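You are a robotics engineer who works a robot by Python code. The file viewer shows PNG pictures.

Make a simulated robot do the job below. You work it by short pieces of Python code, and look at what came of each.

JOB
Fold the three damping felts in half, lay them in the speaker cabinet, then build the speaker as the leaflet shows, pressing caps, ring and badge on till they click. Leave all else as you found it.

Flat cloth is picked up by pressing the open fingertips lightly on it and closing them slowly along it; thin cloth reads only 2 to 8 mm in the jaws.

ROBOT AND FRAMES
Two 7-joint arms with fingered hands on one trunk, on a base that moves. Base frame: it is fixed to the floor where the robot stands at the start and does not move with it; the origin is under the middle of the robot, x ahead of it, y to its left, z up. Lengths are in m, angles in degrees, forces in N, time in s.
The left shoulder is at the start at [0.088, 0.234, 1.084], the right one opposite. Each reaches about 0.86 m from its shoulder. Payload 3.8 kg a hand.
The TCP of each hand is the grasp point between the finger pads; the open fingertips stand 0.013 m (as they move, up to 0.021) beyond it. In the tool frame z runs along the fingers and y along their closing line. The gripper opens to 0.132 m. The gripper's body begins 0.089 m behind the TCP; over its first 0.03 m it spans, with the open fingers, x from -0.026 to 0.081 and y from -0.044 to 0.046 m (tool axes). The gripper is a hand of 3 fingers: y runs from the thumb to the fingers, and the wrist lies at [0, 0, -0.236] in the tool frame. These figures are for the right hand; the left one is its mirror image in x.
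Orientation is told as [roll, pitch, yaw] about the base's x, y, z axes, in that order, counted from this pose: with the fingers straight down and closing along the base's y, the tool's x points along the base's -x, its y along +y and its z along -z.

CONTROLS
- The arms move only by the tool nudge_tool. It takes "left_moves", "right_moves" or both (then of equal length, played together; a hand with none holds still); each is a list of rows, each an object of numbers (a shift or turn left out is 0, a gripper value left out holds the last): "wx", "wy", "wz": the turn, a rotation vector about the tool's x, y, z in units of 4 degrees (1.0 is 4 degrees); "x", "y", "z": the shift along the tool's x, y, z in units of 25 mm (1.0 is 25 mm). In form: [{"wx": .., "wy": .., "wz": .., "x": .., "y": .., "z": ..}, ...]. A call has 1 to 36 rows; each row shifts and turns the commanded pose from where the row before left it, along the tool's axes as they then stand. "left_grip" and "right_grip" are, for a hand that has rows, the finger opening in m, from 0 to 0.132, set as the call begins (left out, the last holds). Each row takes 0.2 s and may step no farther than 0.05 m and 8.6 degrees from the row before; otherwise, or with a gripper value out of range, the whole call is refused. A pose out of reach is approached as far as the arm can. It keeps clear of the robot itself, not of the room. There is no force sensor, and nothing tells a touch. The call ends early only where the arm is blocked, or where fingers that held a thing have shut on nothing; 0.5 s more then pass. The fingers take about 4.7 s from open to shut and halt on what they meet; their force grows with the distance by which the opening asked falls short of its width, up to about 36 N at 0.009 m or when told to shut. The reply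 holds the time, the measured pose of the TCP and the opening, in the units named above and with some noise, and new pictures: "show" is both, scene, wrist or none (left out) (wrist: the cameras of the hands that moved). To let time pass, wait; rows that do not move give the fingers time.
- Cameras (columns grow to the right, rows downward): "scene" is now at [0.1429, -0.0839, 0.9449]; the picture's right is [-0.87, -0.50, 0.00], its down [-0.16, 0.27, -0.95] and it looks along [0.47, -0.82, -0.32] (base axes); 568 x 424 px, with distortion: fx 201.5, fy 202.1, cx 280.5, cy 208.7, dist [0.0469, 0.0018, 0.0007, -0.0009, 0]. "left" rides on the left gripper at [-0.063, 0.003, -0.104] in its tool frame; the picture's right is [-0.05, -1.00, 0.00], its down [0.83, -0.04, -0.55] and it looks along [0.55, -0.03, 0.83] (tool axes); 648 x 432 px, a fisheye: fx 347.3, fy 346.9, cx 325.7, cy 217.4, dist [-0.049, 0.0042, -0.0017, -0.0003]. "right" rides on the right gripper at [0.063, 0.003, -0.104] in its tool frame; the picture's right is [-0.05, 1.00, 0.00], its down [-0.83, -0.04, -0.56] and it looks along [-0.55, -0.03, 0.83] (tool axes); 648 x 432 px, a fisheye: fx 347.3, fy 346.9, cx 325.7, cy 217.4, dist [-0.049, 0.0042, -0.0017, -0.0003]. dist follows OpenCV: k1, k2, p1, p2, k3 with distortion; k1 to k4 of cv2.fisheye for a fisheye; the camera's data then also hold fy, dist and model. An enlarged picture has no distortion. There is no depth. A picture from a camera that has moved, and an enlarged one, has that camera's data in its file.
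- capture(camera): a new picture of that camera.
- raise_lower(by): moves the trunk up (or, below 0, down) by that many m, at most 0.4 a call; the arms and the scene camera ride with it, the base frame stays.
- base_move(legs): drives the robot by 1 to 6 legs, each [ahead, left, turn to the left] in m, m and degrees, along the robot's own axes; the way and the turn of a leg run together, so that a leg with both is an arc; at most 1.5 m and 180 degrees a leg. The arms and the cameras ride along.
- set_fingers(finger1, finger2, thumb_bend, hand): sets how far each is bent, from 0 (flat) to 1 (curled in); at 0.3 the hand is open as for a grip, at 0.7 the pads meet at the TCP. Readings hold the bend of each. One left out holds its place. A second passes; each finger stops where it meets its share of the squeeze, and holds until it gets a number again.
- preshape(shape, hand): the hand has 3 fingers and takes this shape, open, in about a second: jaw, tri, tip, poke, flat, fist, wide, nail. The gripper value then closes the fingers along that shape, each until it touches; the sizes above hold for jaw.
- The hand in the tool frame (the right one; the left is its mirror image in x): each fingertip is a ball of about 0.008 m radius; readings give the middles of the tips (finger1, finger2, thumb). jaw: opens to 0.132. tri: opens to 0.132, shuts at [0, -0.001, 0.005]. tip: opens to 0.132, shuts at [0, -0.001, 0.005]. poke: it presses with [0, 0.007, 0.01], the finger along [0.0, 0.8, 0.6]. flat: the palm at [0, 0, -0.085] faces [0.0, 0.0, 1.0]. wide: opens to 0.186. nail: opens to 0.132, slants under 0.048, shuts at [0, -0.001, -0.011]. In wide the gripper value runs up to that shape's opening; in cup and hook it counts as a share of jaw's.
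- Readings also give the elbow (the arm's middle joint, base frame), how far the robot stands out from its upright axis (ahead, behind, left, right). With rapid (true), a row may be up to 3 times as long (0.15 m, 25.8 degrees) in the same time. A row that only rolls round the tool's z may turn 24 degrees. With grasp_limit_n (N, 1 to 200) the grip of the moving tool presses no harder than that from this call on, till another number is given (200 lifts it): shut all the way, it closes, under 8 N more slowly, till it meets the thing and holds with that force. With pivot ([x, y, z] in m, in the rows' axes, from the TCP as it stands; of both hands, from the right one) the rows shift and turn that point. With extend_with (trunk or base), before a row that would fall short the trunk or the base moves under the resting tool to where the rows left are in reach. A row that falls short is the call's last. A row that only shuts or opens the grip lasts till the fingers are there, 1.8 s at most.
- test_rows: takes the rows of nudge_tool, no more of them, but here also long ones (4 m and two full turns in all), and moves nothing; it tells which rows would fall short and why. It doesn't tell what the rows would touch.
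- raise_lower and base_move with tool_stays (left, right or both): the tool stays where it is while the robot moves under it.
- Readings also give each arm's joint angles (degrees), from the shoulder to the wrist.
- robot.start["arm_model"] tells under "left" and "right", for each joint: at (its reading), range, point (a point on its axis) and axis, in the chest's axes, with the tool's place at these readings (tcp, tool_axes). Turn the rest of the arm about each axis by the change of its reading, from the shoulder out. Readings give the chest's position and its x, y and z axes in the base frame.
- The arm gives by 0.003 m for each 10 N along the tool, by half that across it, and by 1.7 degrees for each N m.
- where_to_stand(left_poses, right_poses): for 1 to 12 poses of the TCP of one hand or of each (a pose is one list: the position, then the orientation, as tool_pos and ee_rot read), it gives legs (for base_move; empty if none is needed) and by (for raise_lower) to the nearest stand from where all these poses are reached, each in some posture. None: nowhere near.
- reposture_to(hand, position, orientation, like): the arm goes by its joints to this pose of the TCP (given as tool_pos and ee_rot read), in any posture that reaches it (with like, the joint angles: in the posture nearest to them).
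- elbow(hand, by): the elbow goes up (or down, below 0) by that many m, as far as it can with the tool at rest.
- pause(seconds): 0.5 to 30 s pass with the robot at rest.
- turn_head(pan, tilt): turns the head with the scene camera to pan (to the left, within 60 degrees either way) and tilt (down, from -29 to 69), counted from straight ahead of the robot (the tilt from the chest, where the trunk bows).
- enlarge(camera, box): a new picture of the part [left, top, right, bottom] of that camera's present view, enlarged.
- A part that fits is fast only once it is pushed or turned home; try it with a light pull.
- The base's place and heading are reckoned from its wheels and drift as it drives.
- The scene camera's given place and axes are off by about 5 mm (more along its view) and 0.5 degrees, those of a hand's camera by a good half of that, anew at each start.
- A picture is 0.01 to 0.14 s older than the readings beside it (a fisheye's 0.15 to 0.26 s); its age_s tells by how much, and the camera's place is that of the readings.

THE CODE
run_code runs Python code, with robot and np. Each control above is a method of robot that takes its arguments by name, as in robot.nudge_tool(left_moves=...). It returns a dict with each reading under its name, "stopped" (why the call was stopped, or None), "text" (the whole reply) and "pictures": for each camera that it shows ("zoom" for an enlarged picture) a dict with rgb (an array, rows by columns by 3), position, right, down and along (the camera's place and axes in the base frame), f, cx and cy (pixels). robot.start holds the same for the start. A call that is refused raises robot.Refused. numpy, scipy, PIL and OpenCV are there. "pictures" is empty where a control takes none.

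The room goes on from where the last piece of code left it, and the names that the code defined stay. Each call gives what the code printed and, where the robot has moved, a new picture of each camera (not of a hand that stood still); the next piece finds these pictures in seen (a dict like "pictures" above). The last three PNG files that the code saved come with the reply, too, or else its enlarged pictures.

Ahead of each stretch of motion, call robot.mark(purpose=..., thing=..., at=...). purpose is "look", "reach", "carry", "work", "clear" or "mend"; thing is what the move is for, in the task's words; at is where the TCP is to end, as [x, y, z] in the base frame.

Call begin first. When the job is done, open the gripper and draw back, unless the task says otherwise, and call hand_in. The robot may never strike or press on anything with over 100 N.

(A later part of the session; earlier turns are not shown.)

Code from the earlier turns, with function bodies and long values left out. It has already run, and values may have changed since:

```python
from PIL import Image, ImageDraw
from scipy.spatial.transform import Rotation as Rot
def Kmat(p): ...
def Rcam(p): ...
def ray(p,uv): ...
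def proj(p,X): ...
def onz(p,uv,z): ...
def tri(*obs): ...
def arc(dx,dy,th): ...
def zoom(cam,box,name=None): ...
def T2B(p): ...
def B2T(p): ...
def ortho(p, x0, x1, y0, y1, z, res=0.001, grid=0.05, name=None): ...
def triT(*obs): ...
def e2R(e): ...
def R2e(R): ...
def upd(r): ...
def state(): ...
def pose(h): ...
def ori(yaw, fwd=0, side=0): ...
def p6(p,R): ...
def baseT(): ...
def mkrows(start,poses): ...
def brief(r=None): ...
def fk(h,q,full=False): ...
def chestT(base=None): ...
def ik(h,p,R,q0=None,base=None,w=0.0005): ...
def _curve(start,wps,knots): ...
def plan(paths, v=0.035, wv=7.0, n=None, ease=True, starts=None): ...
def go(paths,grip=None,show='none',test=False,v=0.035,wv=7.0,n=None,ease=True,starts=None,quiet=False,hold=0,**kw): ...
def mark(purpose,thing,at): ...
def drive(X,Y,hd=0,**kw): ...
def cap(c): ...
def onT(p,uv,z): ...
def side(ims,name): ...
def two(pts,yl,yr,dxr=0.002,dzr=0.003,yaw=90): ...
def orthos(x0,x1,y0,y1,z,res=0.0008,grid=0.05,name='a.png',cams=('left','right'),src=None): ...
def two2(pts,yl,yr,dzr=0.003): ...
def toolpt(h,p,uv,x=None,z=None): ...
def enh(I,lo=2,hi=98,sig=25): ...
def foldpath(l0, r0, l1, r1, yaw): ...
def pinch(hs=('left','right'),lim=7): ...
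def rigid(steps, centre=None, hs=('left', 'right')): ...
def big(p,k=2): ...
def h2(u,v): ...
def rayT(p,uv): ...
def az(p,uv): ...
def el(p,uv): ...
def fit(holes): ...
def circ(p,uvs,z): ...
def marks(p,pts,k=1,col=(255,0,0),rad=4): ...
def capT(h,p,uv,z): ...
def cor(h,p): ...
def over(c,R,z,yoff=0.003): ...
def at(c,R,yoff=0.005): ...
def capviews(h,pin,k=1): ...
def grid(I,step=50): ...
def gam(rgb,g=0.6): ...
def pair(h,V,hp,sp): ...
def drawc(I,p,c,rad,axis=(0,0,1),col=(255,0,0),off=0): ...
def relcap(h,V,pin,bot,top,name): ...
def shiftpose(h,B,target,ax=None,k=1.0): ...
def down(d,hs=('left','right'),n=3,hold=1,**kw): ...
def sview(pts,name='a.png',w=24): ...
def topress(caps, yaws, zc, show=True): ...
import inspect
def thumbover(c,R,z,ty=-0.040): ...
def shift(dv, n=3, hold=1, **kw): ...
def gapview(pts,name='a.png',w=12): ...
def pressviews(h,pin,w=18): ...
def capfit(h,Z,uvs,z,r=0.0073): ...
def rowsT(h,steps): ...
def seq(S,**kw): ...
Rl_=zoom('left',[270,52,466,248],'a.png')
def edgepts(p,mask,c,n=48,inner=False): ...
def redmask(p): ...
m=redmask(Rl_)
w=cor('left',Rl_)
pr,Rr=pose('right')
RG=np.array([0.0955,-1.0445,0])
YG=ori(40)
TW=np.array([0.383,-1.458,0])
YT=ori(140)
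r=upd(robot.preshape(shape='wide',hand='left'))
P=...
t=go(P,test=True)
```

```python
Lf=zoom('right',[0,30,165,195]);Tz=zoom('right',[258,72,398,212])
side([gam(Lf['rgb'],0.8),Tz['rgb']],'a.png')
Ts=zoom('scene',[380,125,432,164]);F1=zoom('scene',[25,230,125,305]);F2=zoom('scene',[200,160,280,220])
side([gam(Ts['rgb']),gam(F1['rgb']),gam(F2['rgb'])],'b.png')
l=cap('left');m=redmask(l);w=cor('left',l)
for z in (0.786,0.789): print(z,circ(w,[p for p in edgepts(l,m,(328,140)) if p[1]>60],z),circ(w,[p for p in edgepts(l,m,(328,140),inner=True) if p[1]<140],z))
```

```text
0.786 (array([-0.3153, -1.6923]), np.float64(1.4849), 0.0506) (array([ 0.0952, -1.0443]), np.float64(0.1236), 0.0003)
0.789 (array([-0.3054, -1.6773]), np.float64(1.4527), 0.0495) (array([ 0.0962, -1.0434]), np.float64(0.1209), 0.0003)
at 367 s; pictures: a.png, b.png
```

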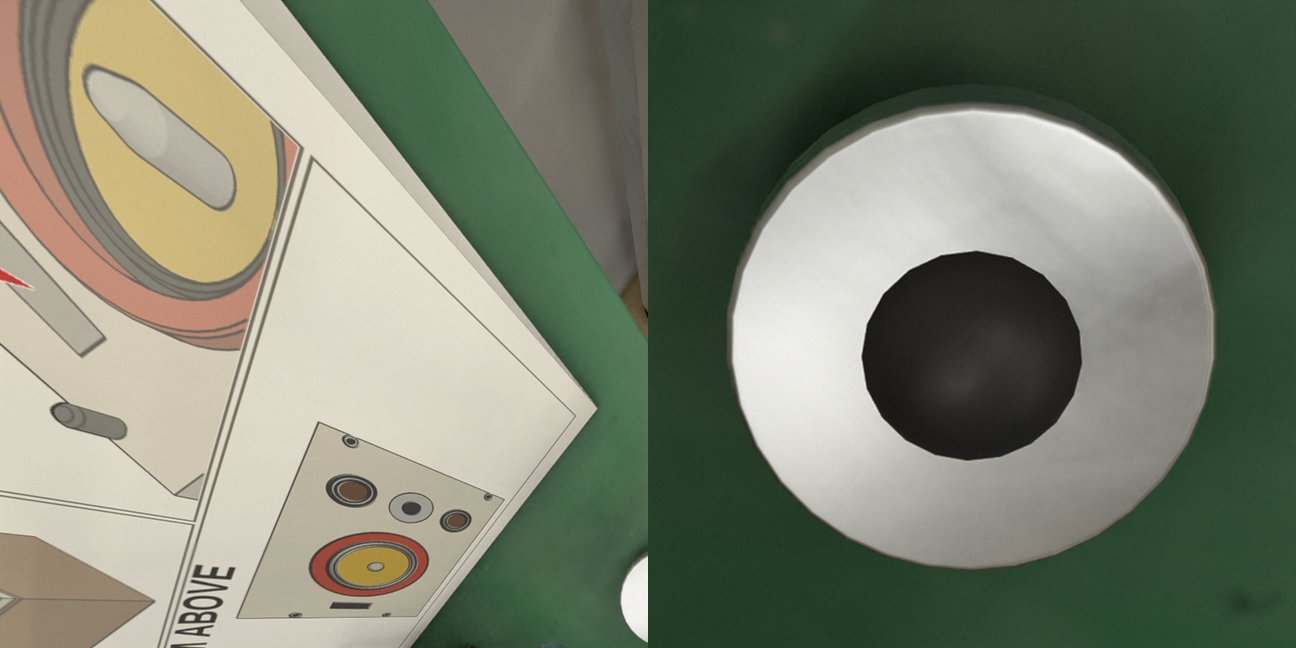

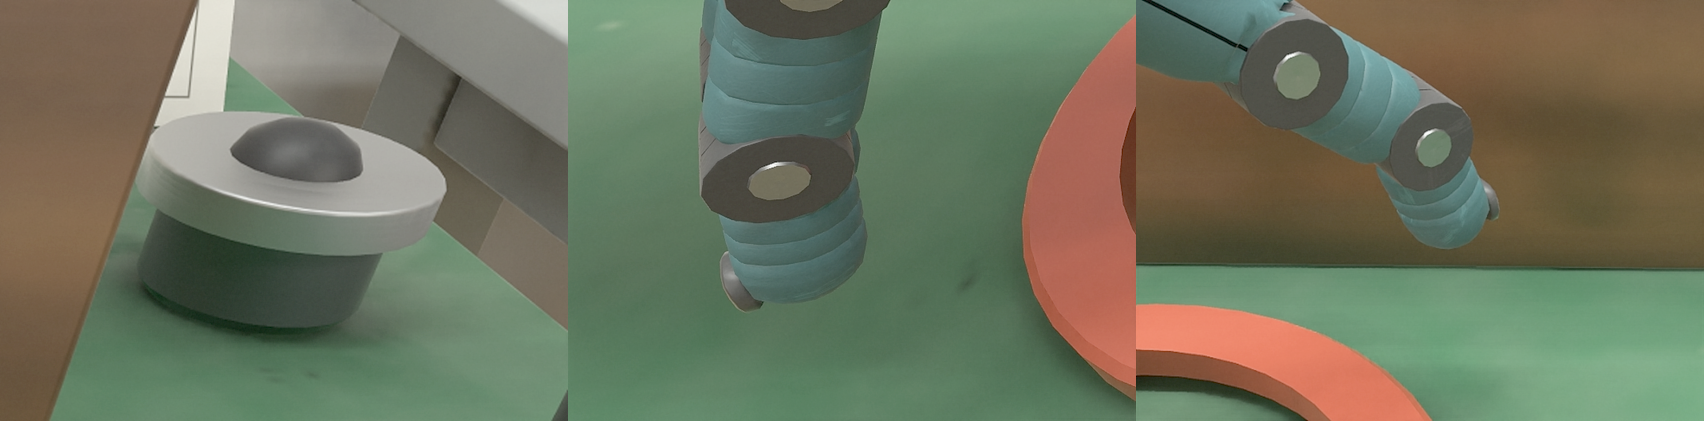

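```python
tp=[(81,340),(150,175),(324,108),(500,175),(567,330),(495,497),(320,569),(150,505)]
w=cor('right',Tz)
for z in (0.805,0.808,0.811,0.814): print(z,circ(w,tp,z),circ(Ts,[(141,145),(200,116),(290,112),(400,140),(446,185),(400,212),(330,213),(230,197),(165,172)],z))
print(triT((w,(324,355)),(Ts,(297,158))))
```

```text
0.805 (array([ 0.383 , -1.4581]), np.float64(0.0577), 0.0002) (array([ 0.3986, -1.4695]), np.float64(0.0615), 0.0013)
0.808 (array([ 0.3839, -1.4589]), np.float64(0.0567), 0.0002) (array([ 0.391 , -1.4648]), np.float64(0.0606), 0.0013)
0.811 (array([ 0.3848, -1.4597]), np.float64(0.0556), 0.0002) (array([ 0.3834, -1.46  ]), np.float64(0.0596), 0.0012)
0.814 (array([ 0.3857, -1.4605]), np.float64(0.0546), 0.0002) (array([ 0.3758, -1.4553]), np.float64(0.0586), 0.0012)
(array([ 0.3847, -1.4608,  0.8111]), [0.0008, 0.0008])
at 367 s; pictures: none, as the robot has not moved
```

```python
RG=np.array([0.0957,-1.0438,0]);TW=np.array([0.3845,-1.4595,0])
YGt=YG@Rot.from_euler('x',-0.5,degrees=True).as_matrix()
mark('reach','ring',[0.0957,-1.0438,0.784])
go({'left':[over(RG,YGt,0.784,0.0)],'right':[over(TW,YT,0.8135,0.001)]},n=5,hold=1,quiet=True)
pinch(lim=12)
F1=zoom('scene',[60,245,160,320]);F2=zoom('scene',[195,175,275,235]);Ts=zoom('scene',[375,115,443,166])
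side([gam(Ts['rgb']),gam(F1['rgb']),gam(F2['rgb'])],'b.png')
```

```text
t 370.4 stopped None base [-0.2786 -1.1719] 0.0
  left [ 0.0959 -1.0441  0.7854] [ 0.5  0.2 39.9] w 0.1542 tips [[-0.0124, 0.0841, 0.0], [0.0121, 0.0838, -0.001], [-0.0001, -0.0843, -0.0014]] q [81.0, 54.0, -79.0, 120.3, -107.8, 79.9, 35.3]
  right [ 0.3851 -1.4588  0.8134] [ -0.4  -0.3 139.7] w 0.051 tips [[0.0123, 0.0332, 0.0055], [-0.0118, 0.0323, 0.0052], [0.0003, -0.0347, 0.0036]] q [90.9, 37.5, -71.8, 29.0, -91.2, 80.3, -39.8]
at 370 s; pictures: scene, right, left, b.png
```

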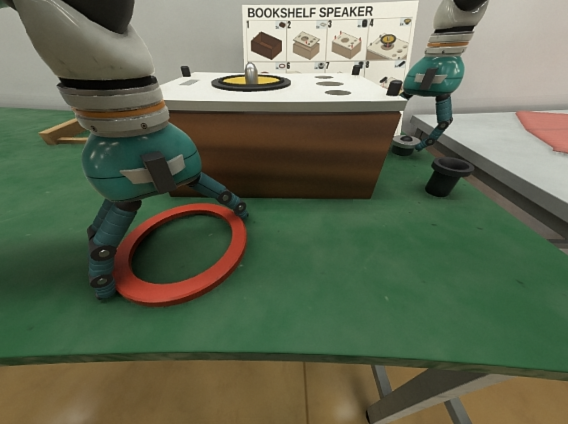

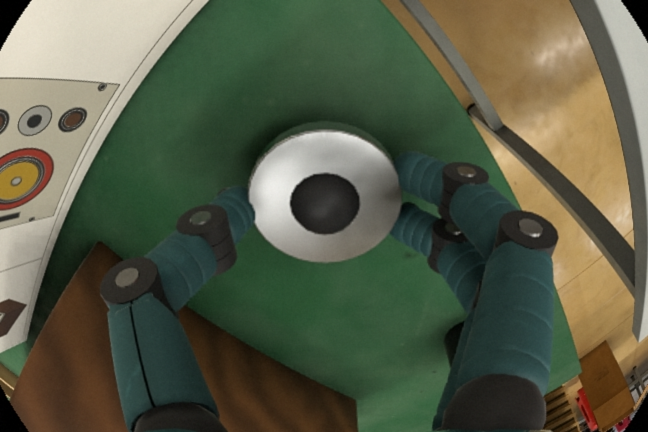

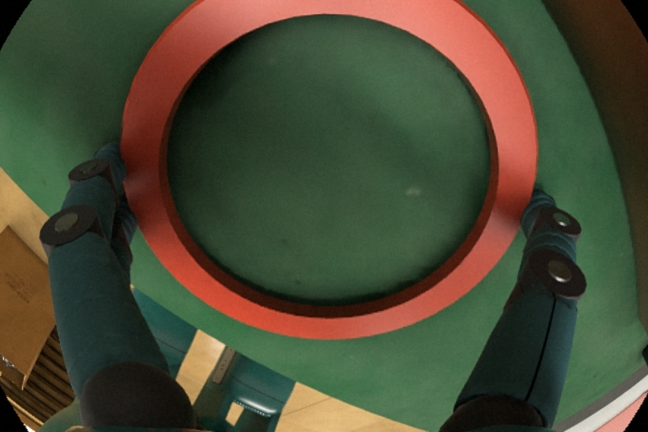

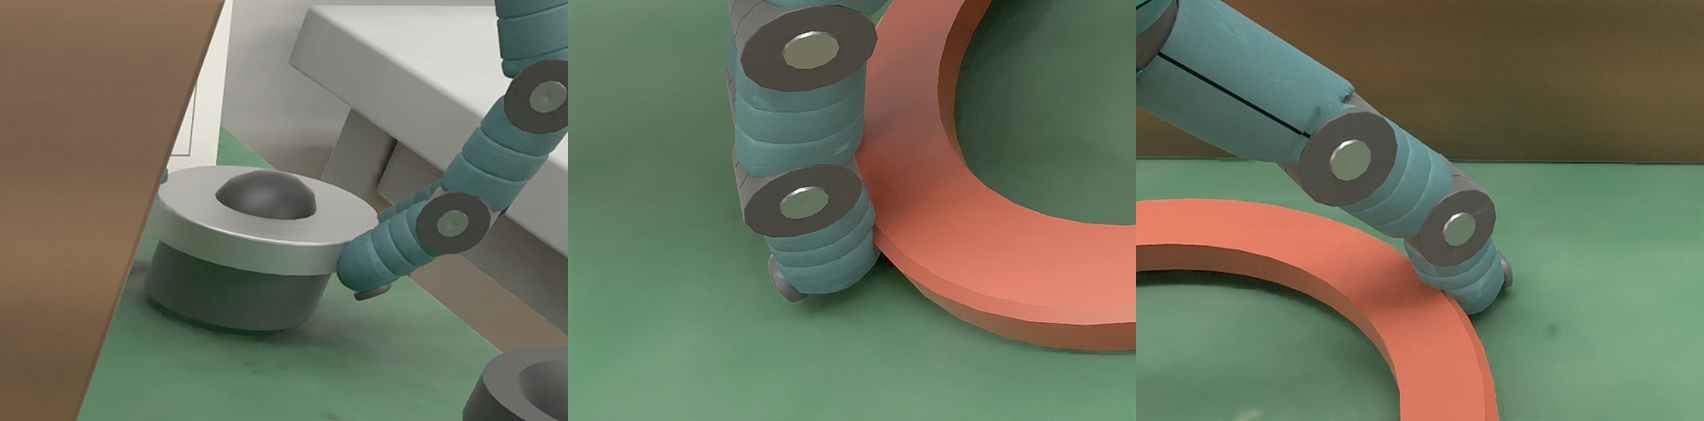

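```python
pl,Rl=pose('left');pr,Rr=pose('right')
ROFF=Rl.T@(np.array([0.0957,-1.0438,0.779])-pl);TOFF=Rr.T@(np.array([0.3845,-1.4595,0.810])-pr);print(ROFF,TOFF)
l0=cap('left')
mark('carry','ring',[0.328,-1.119,0.94])
go({'left':[(pl+[0,0,0.04],Rl)],'right':[(pr+[0,0,0.04],Rr)]},n=5)
l1=cap('left')
for l in (l0,l1):
    m=redmask(l);pts=np.array(edgepts(l,m,(328,160),inner=True,n=8));print(pts.round(1).tolist())
```

```text
[-0.      0.0003  0.0064] [-0.      0.001   0.0034]
t 371.9 stopped None base [-0.2786 -1.1719] 0.0
  left [ 0.0962 -1.044   0.8243] [ 0.7  0.2 40. ] w 0.1542 tips [[-0.0124, 0.0841, 0.0], [0.0121, 0.0838, -0.001], [-0.0001, -0.0843, -0.0014]] q [85.2, 56.1, -77.0, 123.0, -102.4, 82.2, 36.1]
  right [ 0.3853 -1.4596  0.8537] [ -0.4  -0.3 139.7] w 0.051 tips [[0.0123, 0.0332, 0.0055], [-0.0118, 0.0323, 0.0052], [0.0003, -0.0347, 0.0036]] q [93.6, 41.4, -71.5, 34.9, -90.8, 84.0, -36.9]
[[491.5, 160.0], [439.7, 271.7], [328.0, 317.5], [211.3, 276.7], [158.5, 160.0], [218.4, 50.4], [328.0, 13.0], [437.6, 50.4]]
[[491.0, 160.0], [438.7, 270.7], [328.0, 315.5], [218.4, 269.6], [158.5, 160.0], [218.4, 50.4], [328.0, 13.0], [437.6, 50.4]]
at 372 s; pictures: scene, right, left
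```

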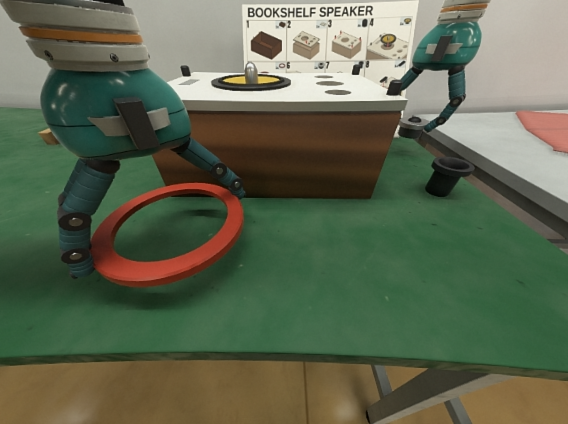

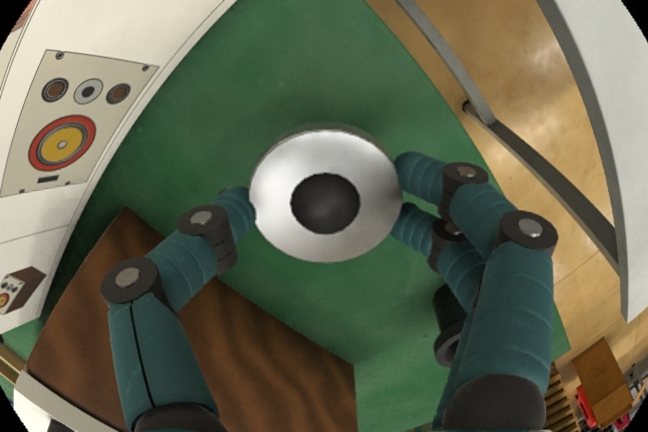

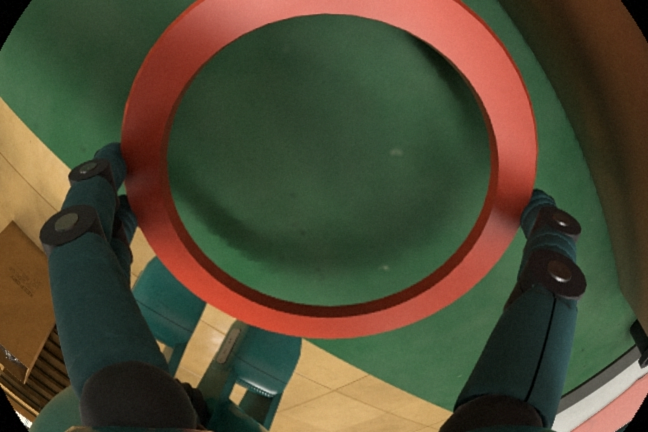

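```python
def yawed(R,a): return Rot.from_euler('z',a,degrees=True).as_matrix()@R
pl,Rl2=pose('left');pr,Rr=pose('right')
RY=yawed(Rl,-27)
P={'left':[([0.098,-1.046,0.93],Rl),([0.14,-1.06,0.985],yawed(Rl,-6)),([0.29,-1.108,0.99],RY),([0.328,-1.119,0.98],RY),([0.328,-1.119,0.952],RY)],
   'right':[([0.383,-1.458,0.92],Rr),([0.375,-1.455,0.96],Rr),([0.362,-1.44,0.985],Rr),([0.36,-1.435,0.99],Rr),([0.36,-1.435,0.99],Rr)]}
t=go(P,test=True,v=0.027)
if 'every row' in t['text']:
    go(P,v=0.027,hold=1)
    Ws=zoom('scene',[190,35,310,125],'a.png');lz=cap('left')
```

```text
17 rows: every row is in reach
left fingertips at the last pose, as now bent (base frame): [[0.352, -1.513, 0.954], [0.328, -1.509, 0.955], [0.322, -1.679, 0.954]]
right fingertips at the last pose, as now bent (base frame): [[0.237, -1.93, 0.985], [0.225, -1.909, 0.985], [0.288, -1.885, 0.986]]
t 375.7 stopped None base [-0.2786 -1.1719] 0.0
  left [ 0.327  -1.1193  0.9524] [ 0.7 -0.2 13. ] w 0.1542 tips [[-0.0124, 0.0841, 0.0], [0.0121, 0.0838, -0.001], [-0.0001, -0.0843, -0.0014]] q [106.0, 29.8, -71.1, 55.4, -90.2, 93.8, -29.0]
  right [ 0.3602 -1.4347  0.9898] [ -0.4  -0.3 139.8] w 0.051 tips [[0.0123, 0.0332, 0.0055], [-0.0118, 0.0323, 0.0052], [0.0003, -0.0347, 0.0036]] q [103.1, 50.8, -69.4, 52.3, -87.9, 96.5, -25.6]
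at 376 s; pictures: scene, right, left, a.png
```

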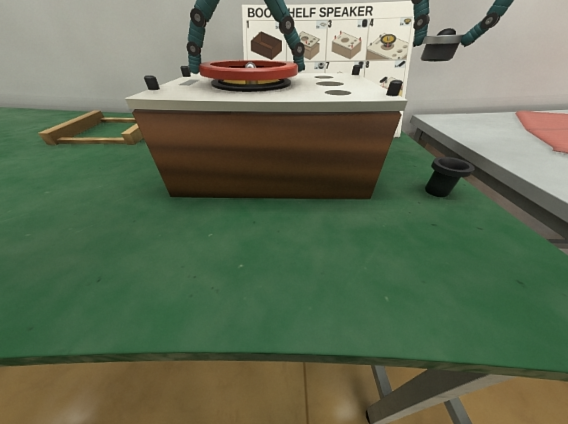

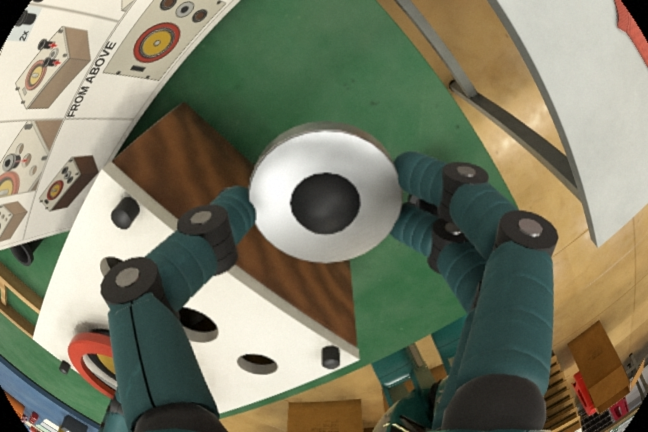

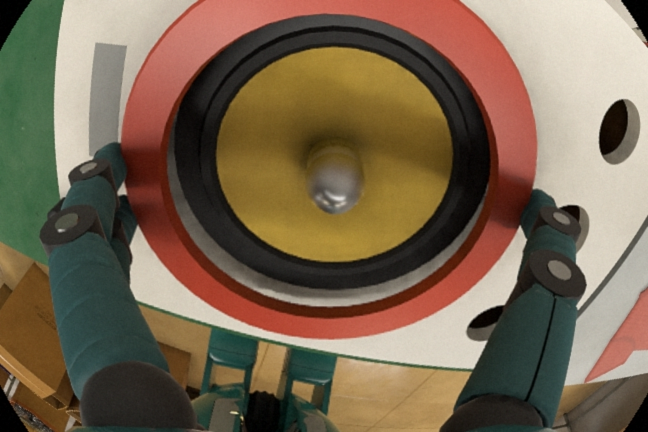

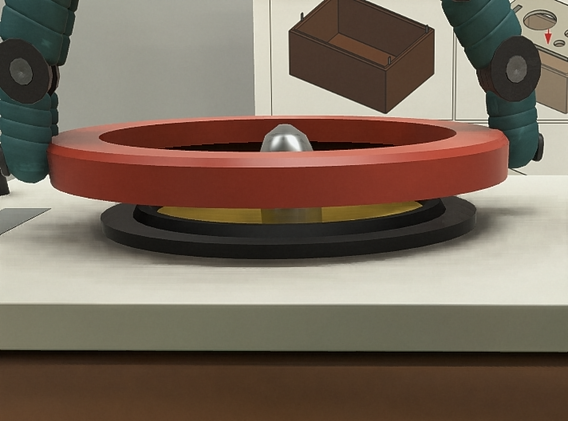

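```python
def yelmask(p):
    a=p['rgb'].astype(int);return (a[...,0]>a[...,2]*2.0)&(a[...,1]>a[...,0]*0.62)&(a[...,0]>55)
w=cor('left',lz);pl,Rl2=pose('left')
yp=edgepts(lz,yelmask(lz)&(np.hypot(*np.meshgrid(np.arange(648)-335,np.arange(432)-155))<135),(335,155))
rp=[p for p in edgepts(lz,redmask(lz),(328,160),inner=True) if p[1]<150]
ro_=[p for p in edgepts(lz,redmask(lz)&(np.hypot(*np.meshgrid(np.arange(648)-330,np.arange(432)-150))<215),(328,160),n=72) if p[1]>235]
for z in (0.934,0.936,0.938,0.940): print('cone',z,circ(w,yp,z))
for dz in (0.010,0.012,0.014):
    z=pl[2]-0.0064+dz;print('ring',dz,circ(w,rp,z),circ(w,ro_,z-0.001),circ(w,rp+[(328,317.5),(439.7,271.7),(211.3,276.7)],z))
print('TCP',pl)
print('scene lateral',[az(Ws,uv) for uv in ((49,178),(509,165),(101,228),(476,218))])
```

```text
cone 0.934 (array([ 0.3286, -1.1215]), np.float64(0.0966), 0.0002)
cone 0.936 (array([ 0.3295, -1.1212]), np.float64(0.0951), 0.0002)
cone 0.938 (array([ 0.3304, -1.1209]), np.float64(0.0935), 0.0002)
cone 0.94 (array([ 0.3313, -1.1206]), np.float64(0.092), 0.0002)
ring 0.01 (array([ 0.3299, -1.1185]), np.float64(0.1161), 0.0003) (array([ 0.3258, -1.1199]), np.float64(0.1569), 0.0003) (array([ 0.327, -1.119]), np.float64(0.1208), 0.0009)
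ring 0.012 (array([ 0.331 , -1.1182]), np.float64(0.1138), 0.0003) (array([ 0.3269, -1.1195]), np.float64(0.1538), 0.0003) (array([ 0.3282, -1.1187]), np.float64(0.1184), 0.0009)
ring 0.014 (array([ 0.3321, -1.1179]), np.float64(0.1115), 0.0003) (array([ 0.3281, -1.1192]), np.float64(0.1508), 0.0003) (array([ 0.3293, -1.1184]), np.float64(0.1161), 0.0009)
TCP [ 0.327  -1.1193  0.9524]
scene lateral [np.float64(0.3183318170845145), np.float64(-0.07044889316482394), np.float64(0.28449905563627226), np.float64(-0.04328911798983765)]
at 376 s; pictures: none, as the robot has not moved
```

```python
seq({'left':[([0.002,-0.0016,-0.003],2),([0,0,-0.0105],4),([0,0,0],1)]})
Ws=zoom('scene',[190,45,310,135],'a.png');lz=cap('left')
```

```text
stopped None
  left [ 0.3294 -1.12    0.9401] short [0.0004 0.001  0.0012] [ 0.6 -0.2 13. ] w 0.1545 [[-0.0124, 0.0841, 0.0], [0.0121, 0.0838, -0.001], [-0.0001, -0.0843, -0.0014]]
at 377 s; pictures: scene, left, a.png
```

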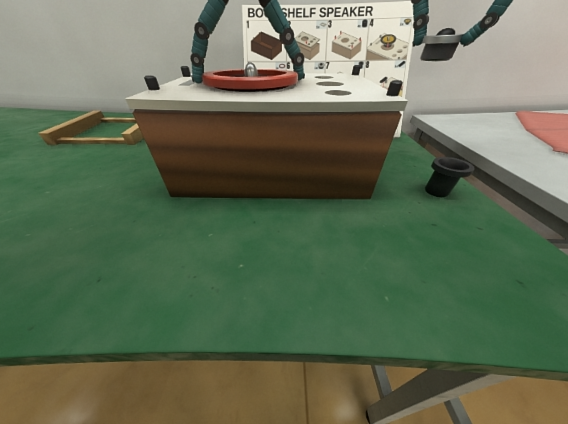

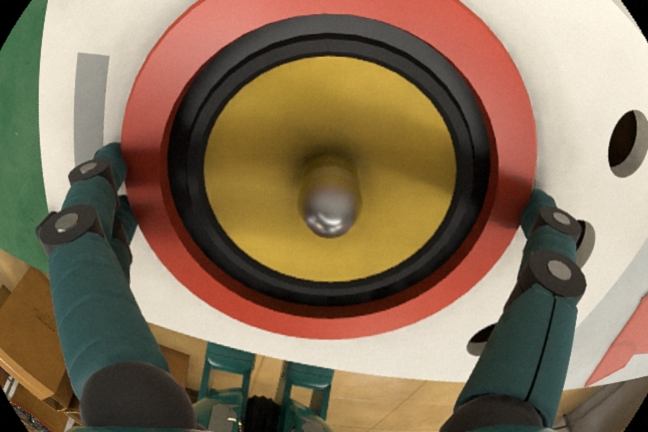

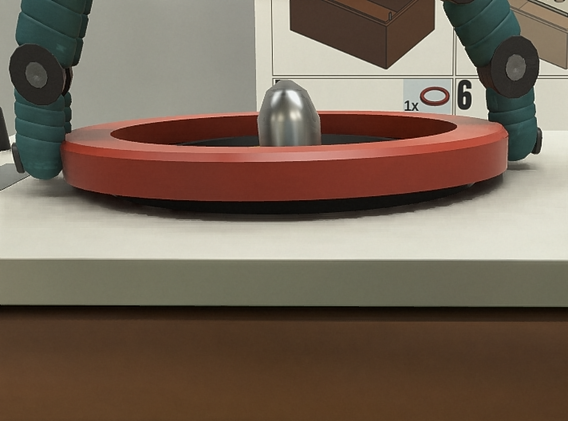

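```python
seq({'left':[([0,0,-0.003],2),([0,0,0],1)]})
Ws=zoom('scene',[190,45,310,135],'a.png');lz=cap('left')
side([gam(zoom('scene',[188,65,228,95])['rgb']),gam(zoom('scene',[230,68,270,98])['rgb']),gam(zoom('scene',[272,63,312,93])['rgb'])],'b.png')
```

```text
stopped None
  left [ 0.3296 -1.1199  0.9392] short [0.0002 0.0001 0.0021] [ 0.4 -0.2 13. ] w 0.1545 [[-0.0119, 0.0842, -0.0008], [0.0114, 0.0841, -0.0015], [-0.0001, -0.0843, -0.0014]]
at 378 s; pictures: scene, a.png, b.png
```

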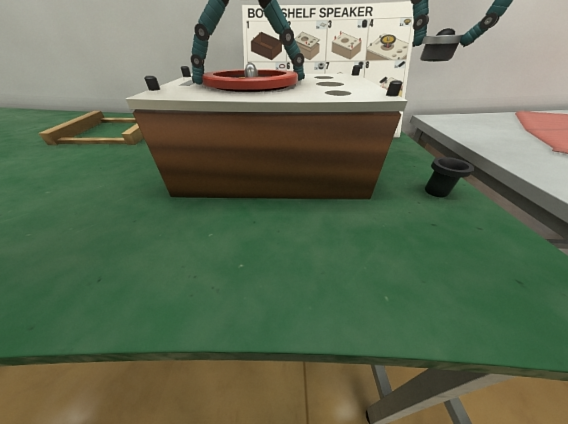

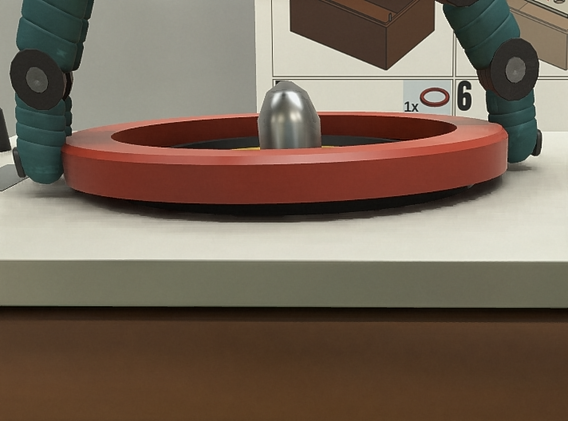

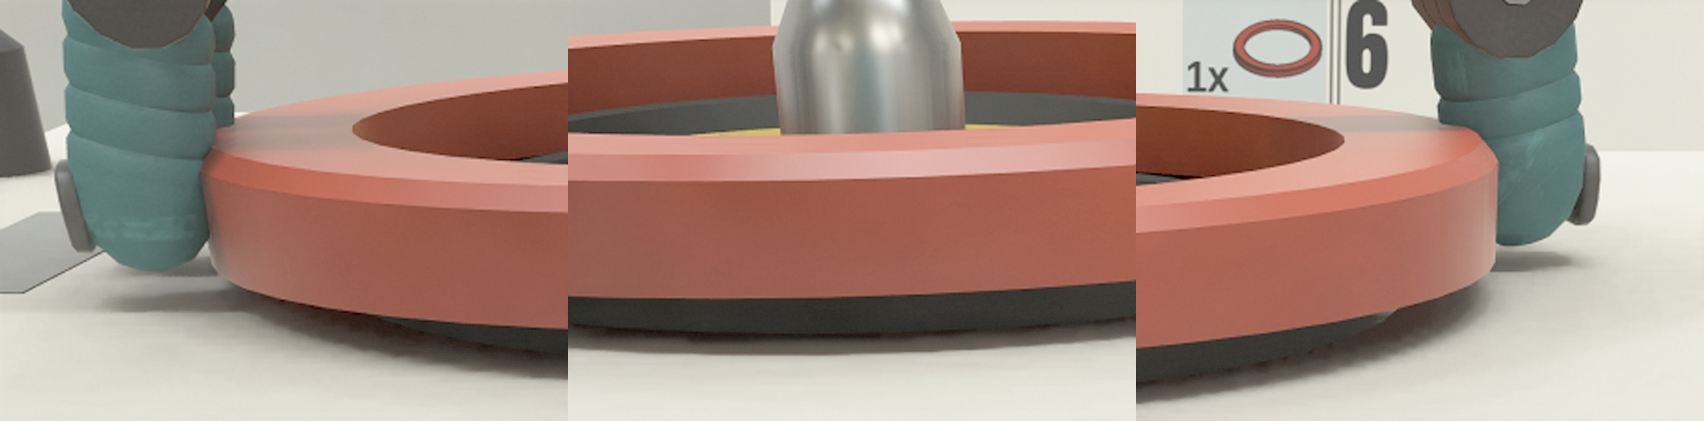

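```python
mark('work','ring',[0.3296,-1.12,0.936])
seq({'left':[([0,0,0],1),([0,0,-0.007],4),([0,0,0],1)]},left_grip=0.0,grasp_limit_n=25)
def ringview():
    zoom('scene',[190,45,310,135],'a.png')
    side([gam(zoom('scene',[188,65,228,95])['rgb']),gam(zoom('scene',[230,68,270,98])['rgb']),gam(zoom('scene',[272,63,312,93])['rgb'])],'b.png')
ringview()
```

```text
stopped None
  left [ 0.3296 -1.1203  0.9387] short [ 0.     -0.0004  0.0065] [ 0.  -0.5 13. ] w 0.153 [[-0.0118, 0.0834, 0.0], [0.0117, 0.0841, -0.0007], [0.0, -0.0839, -0.0027]]
at 379 s; pictures: scene, a.png, b.png
```

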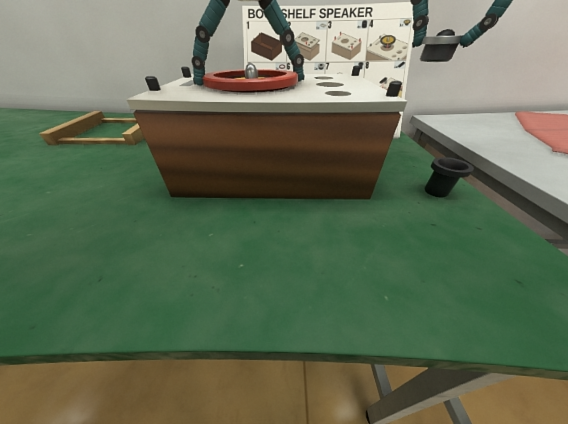

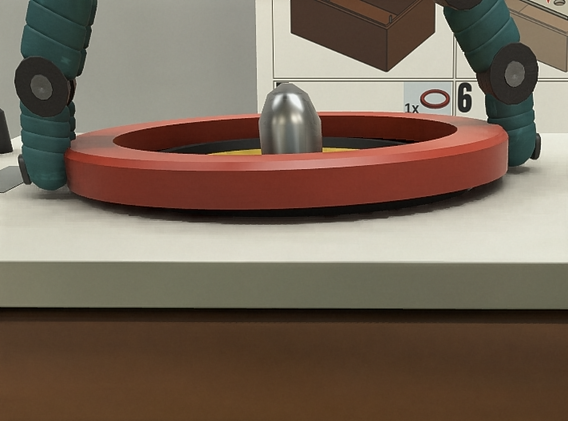

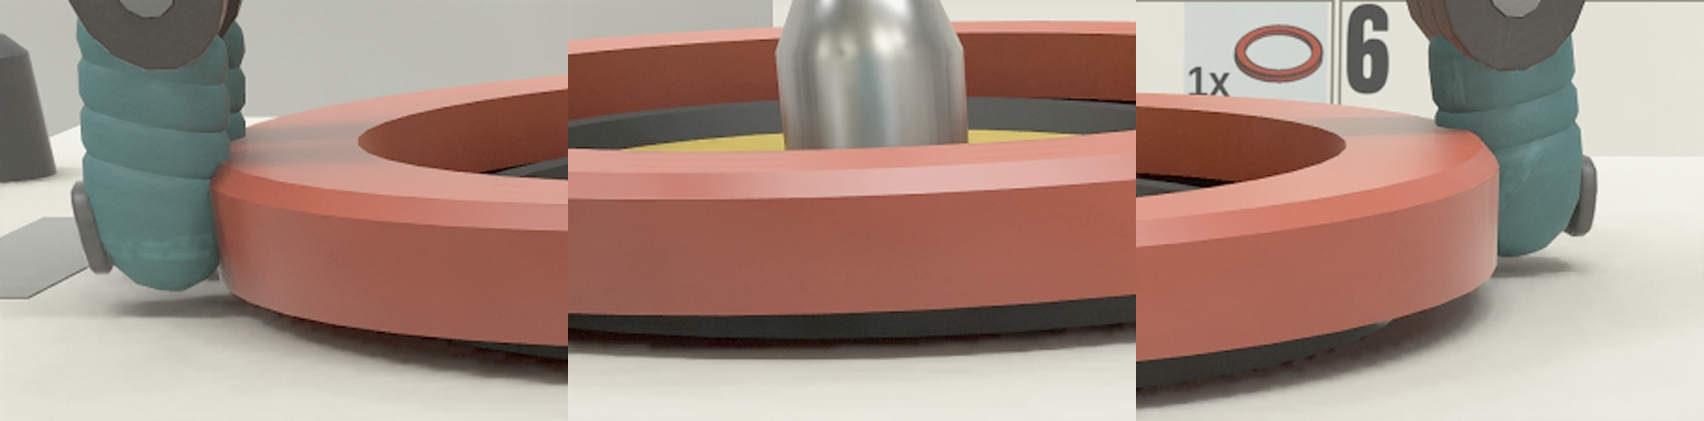

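```python
Zl=zoom('left',[150,0,510,345]);Image.fromarray(gam(Zl['rgb'],0.55)).resize((1296,1296),Image.BICUBIC).save('a.png')
lz=cap('left');w=cor('left',lz);pl,Rl2=pose('left')
yp=edgepts(lz,yelmask(lz)&(np.hypot(*np.meshgrid(np.arange(648)-330,np.arange(432)-170))<140),(330,170))
for z in (0.934,0.936,0.938): print('cone',z,circ(w,yp,z))
print(pl)
```

```text
cone 0.934 (array([ 0.3285, -1.1212]), np.float64(0.0966), 0.0002)
cone 0.936 (array([ 0.3295, -1.1208]), np.float64(0.0948), 0.0002)
cone 0.938 (array([ 0.3306, -1.1205]), np.float64(0.0931), 0.0002)
[ 0.3296 -1.1203  0.9387]
at 379 s; pictures: a.png
```

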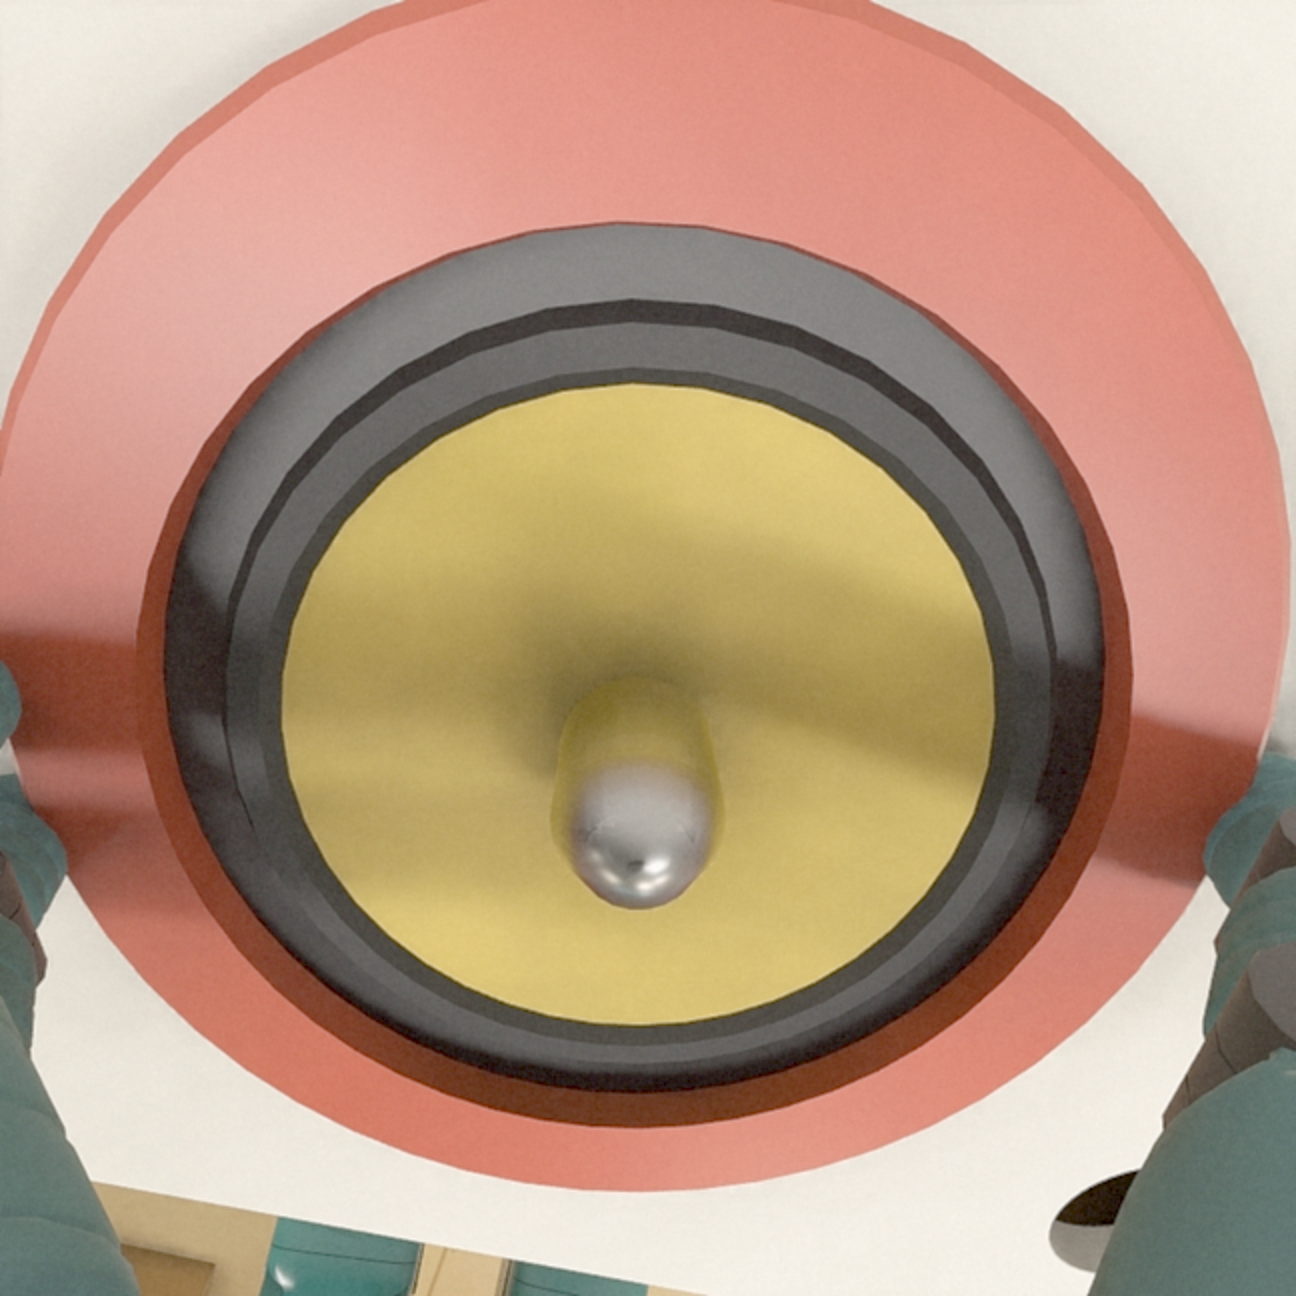

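```python
w=cor('left',Zl);h2=lambda L:[(x/2,y/2) for x,y in L]
rb=h2([(164,660),(180,535),(235,425),(325,330),(460,255),(620,224),(790,246),(940,325),(1050,440),(1098,570),(1104,690),(1075,815),(990,935),(870,1030),(750,1078),(640,1092),(520,1078),(400,1030),(280,930),(190,790)])
rt=h2([(136,680),(150,570),(205,445),(310,333),(620,221),(1060,435),(1120,570),(1133,690),(1105,830),(1020,960),(880,1070),(760,1114),(640,1128),(520,1114),(390,1065),(260,960),(165,820)])
sb=h2([(225,690),(240,570),(295,460),(385,372),(500,318),(635,299),(770,318),(885,372),(985,465),(1042,575),(1057,680)])
ye=h2([(281,700),(310,575),(400,460),(520,398),(635,383),(755,398),(875,465),(965,580),(995,700),(965,835),(870,950),(750,1010),(638,1025),(520,1010),(400,945),(310,830)])
for b in (0.930,0.9315):
    print(b,'surround base',circ(w,sb,b+0.004),'yellow',circ(w,ye,b+0.005),'ring in bottom',circ(w,rb,b+0.008),'ring in top',circ(w,rt,b+0.015),sep='\n  ')
```

```text
0.93
  surround base
  (array([ 0.329 , -1.1214]), np.float64(0.1113), 0.0002)
  yellow
  (array([ 0.3288, -1.1214]), np.float64(0.0959), 0.0002)
  ring in bottom
  (array([ 0.3299, -1.1208]), np.float64(0.1214), 0.0006)
  ring in top
  (array([ 0.3293, -1.121 ]), np.float64(0.1221), 0.0006)
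0.9315
  surround base
  (array([ 0.3297, -1.1212]), np.float64(0.1098), 0.0002)
  yellow
  (array([ 0.3296, -1.1211]), np.float64(0.0946), 0.0002)
  ring in bottom
  (array([ 0.3307, -1.1205]), np.float64(0.1197), 0.0005)
  ring in top
  (array([ 0.3302, -1.1208]), np.float64(0.1202), 0.0006)
at 379 s; pictures: none, as the robot has not moved
```

```python
seq({'left':[([-0.0003,-0.0008,-0.0045],3),([0,0,0],1)]})
ringview()
```

```text
stopped None
  left [ 0.3291 -1.1206  0.9377] short [-0.0002  0.0005  0.0035] [-0.2 -0.6 13. ] w 0.1539 [[-0.0118, 0.0837, -0.0009], [0.0117, 0.0841, -0.0007], [0.0, -0.0839, -0.0027]]
at 380 s; pictures: scene, a.png, b.png
```

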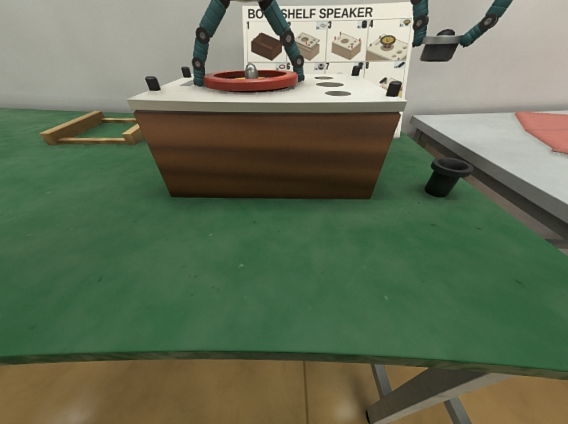

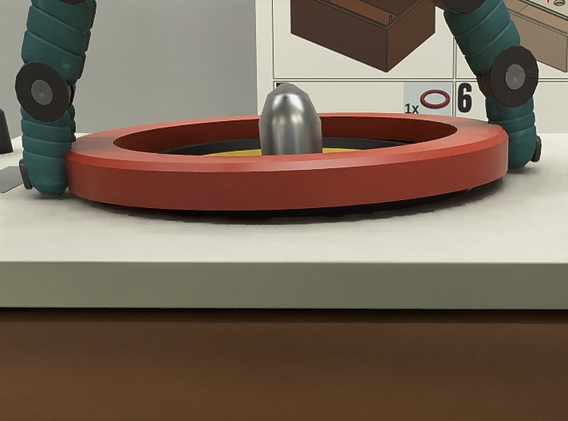

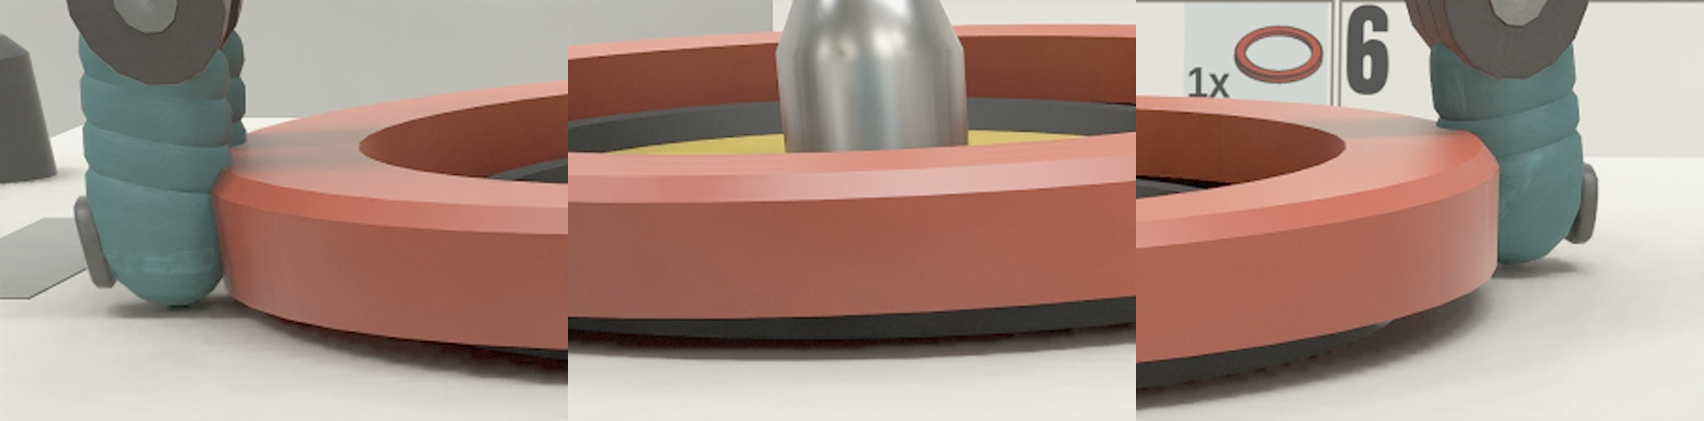

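```python
G=[zoom('scene',b) for b in ([188,65,228,95],[230,68,270,98],[272,63,312,93])]
def oncyl(p,uv,c,r):
    o,v=rayT(p,uv);d=o[:2]-c;a=v[:2]@v[:2];b=2*d@v[:2];cc=d@d-r*r;D=b*b-4*a*cc
    t=(-b-np.sqrt(max(D,0)))/(2*a);P=o+t*v;return round(float(np.degrees(np.arctan2(P[1]-c[1],P[0]-c[0])))%360),round(float(P[2]),4)
a1=az(G[0],(213,190));a2=az(G[2],(1499-1136,180));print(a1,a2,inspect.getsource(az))
o=B2T(G[0]['position']);am=(a1+a2)/2;dist=0.0785/np.sin((a1-a2)/2);c=o[:2]+dist*np.array([np.cos(am),np.sin(am)]);print('ring centre',c,dist)
c2=o[:2]+(0.3295-o[0])*np.array([1,np.tan(am)]);r2=np.linalg.norm(c2-o[:2])*np.sin((a1-a2)/2);print(c2,r2)
print('ring bottom',[oncyl(G[0],uv,c2,r2) for uv in ((262,312),(350,334),(460,346),(560,350))],[oncyl(G[1],uv,c2,r2) for uv in ((10,318),(284,315),(560,298))],[oncyl(G[2],uv,c2,r2) for uv in ((5,362),(150,341),(260,318),(335,290))])
print('ring shoulder',[oncyl(G[0],uv,c2,r2) for uv in ((262,206),(350,221),(460,231),(560,234))],[oncyl(G[1],uv,c2,r2) for uv in ((10,203),(284,198),(560,182))],[oncyl(G[2],uv,c2,r2) for uv in ((5,246),(150,231),(260,212),(335,188))])
print('flange bottom',[oncyl(G[1],uv,c2,0.0660) for uv in ((10,336),(284,338),(560,322))],[oncyl(G[2],uv,c2,0.066) for uv in ((5,385),(150,356))])
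print('flange bottom before',[oncyl(G[1],uv,c2,0.0660) for uv in ((284,338),)])
```

```text
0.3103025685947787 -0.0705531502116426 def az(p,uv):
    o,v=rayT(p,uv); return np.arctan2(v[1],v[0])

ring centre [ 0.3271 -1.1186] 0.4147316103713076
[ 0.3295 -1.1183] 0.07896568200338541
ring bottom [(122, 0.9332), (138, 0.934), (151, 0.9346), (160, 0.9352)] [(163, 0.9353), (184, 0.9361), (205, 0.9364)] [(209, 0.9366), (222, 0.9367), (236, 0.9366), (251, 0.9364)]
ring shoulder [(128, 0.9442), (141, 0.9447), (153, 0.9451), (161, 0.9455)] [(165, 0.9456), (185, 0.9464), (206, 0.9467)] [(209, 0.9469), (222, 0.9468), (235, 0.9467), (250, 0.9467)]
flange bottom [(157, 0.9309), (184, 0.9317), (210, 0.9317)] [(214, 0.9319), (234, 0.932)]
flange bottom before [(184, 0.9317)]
at 380 s; pictures: 636_zoom.png, 637_zoom.png, 638_zoom.png
```

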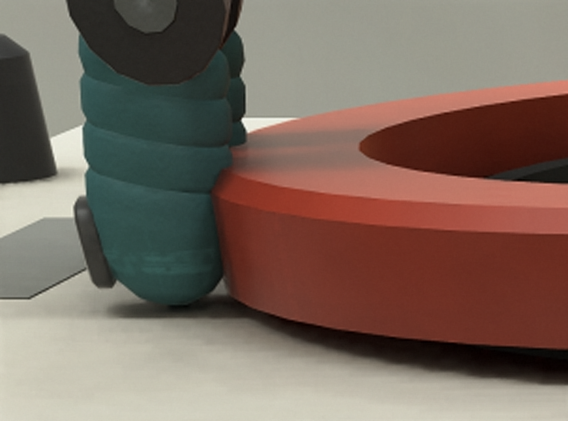

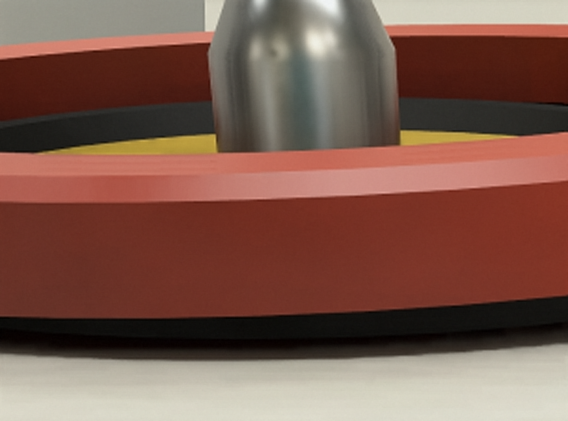

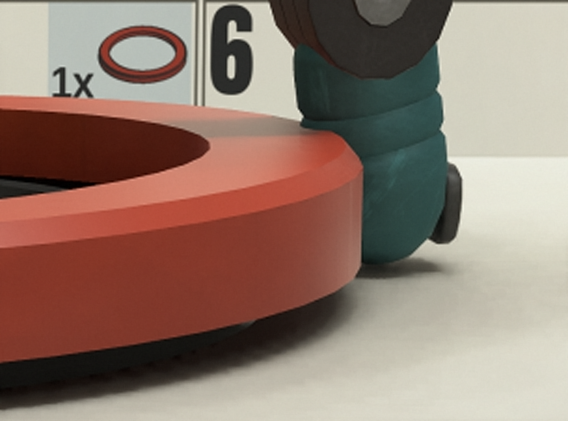

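```python
def oncylf(p,uv,c,r):
    o,v=rayT(p,uv);d=o[:2]-c;a=v[:2]@v[:2];b=2*d@v[:2];cc=d@d-r*r;D=b*b-4*a*cc
    t=(-b+np.sqrt(max(D,0)))/(2*a);P=o+t*v;return round(float(np.degrees(np.arctan2(P[1]-c[1],P[0]-c[0])))%360),round(float(P[2]),4)
ri=0.0605
print('inner top far',[oncylf(G[0],uv,c2,ri) for uv in ((400,125),(480,108),(560,97))],[oncylf(G[1],uv,c2,ri) for uv in ((10,57),(180,42),(420,36),(560,38))],[oncylf(G[2],uv,c2,ri) for uv in ((10,110),(110,120),(180,133))])
print('inner top near',[oncyl(G[0],uv,c2,ri) for uv in ((400,167),(480,179),(560,183))],[oncyl(G[1],uv,c2,ri) for uv in ((10,153),(284,151),(560,132))],[oncyl(G[2],uv,c2,ri) for uv in ((10,197),(110,183),(180,165))])
print('surround top far',[oncylf(G[1],uv,c2,0.05) for uv in ((10,121),(180,103),(420,98),(560,104))])
```

```text
inner top far [(85, 0.9451), (66, 0.9445), (52, 0.9443)] [(46, 0.9446), (22, 0.9448), (351, 0.9451), (331, 0.9455)] [(324, 0.9458), (307, 0.9461), (289, 0.9466)]
inner top near [(122, 0.9456), (140, 0.9464), (151, 0.947)] [(156, 0.947), (185, 0.9479), (213, 0.9483)] [(219, 0.9483), (234, 0.9482), (250, 0.9481)]
surround top far [(56, 0.9393), (26, 0.9391), (348, 0.9392), (324, 0.9396)]
at 380 s; pictures: none, as the robot has not moved
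```

```python
d=np.array([np.cos(np.radians(218)),np.sin(np.radians(218)),0])
seq({'left':[([0,0,0.011],3),(d*0.0025,3),([0,0,0],1)]})
ringview()
```

```text
stopped None
  left [ 0.3285 -1.1206  0.9399] short [ 0.0013  0.0015 -0.0088] [ 0.1 -0.2 13.2] w 0.1533 [[-0.0119, 0.0827, -0.0005], [0.0117, 0.0841, -0.0007], [0.0, -0.0839, -0.0027]]
at 382 s; pictures: scene, a.png, b.png
```

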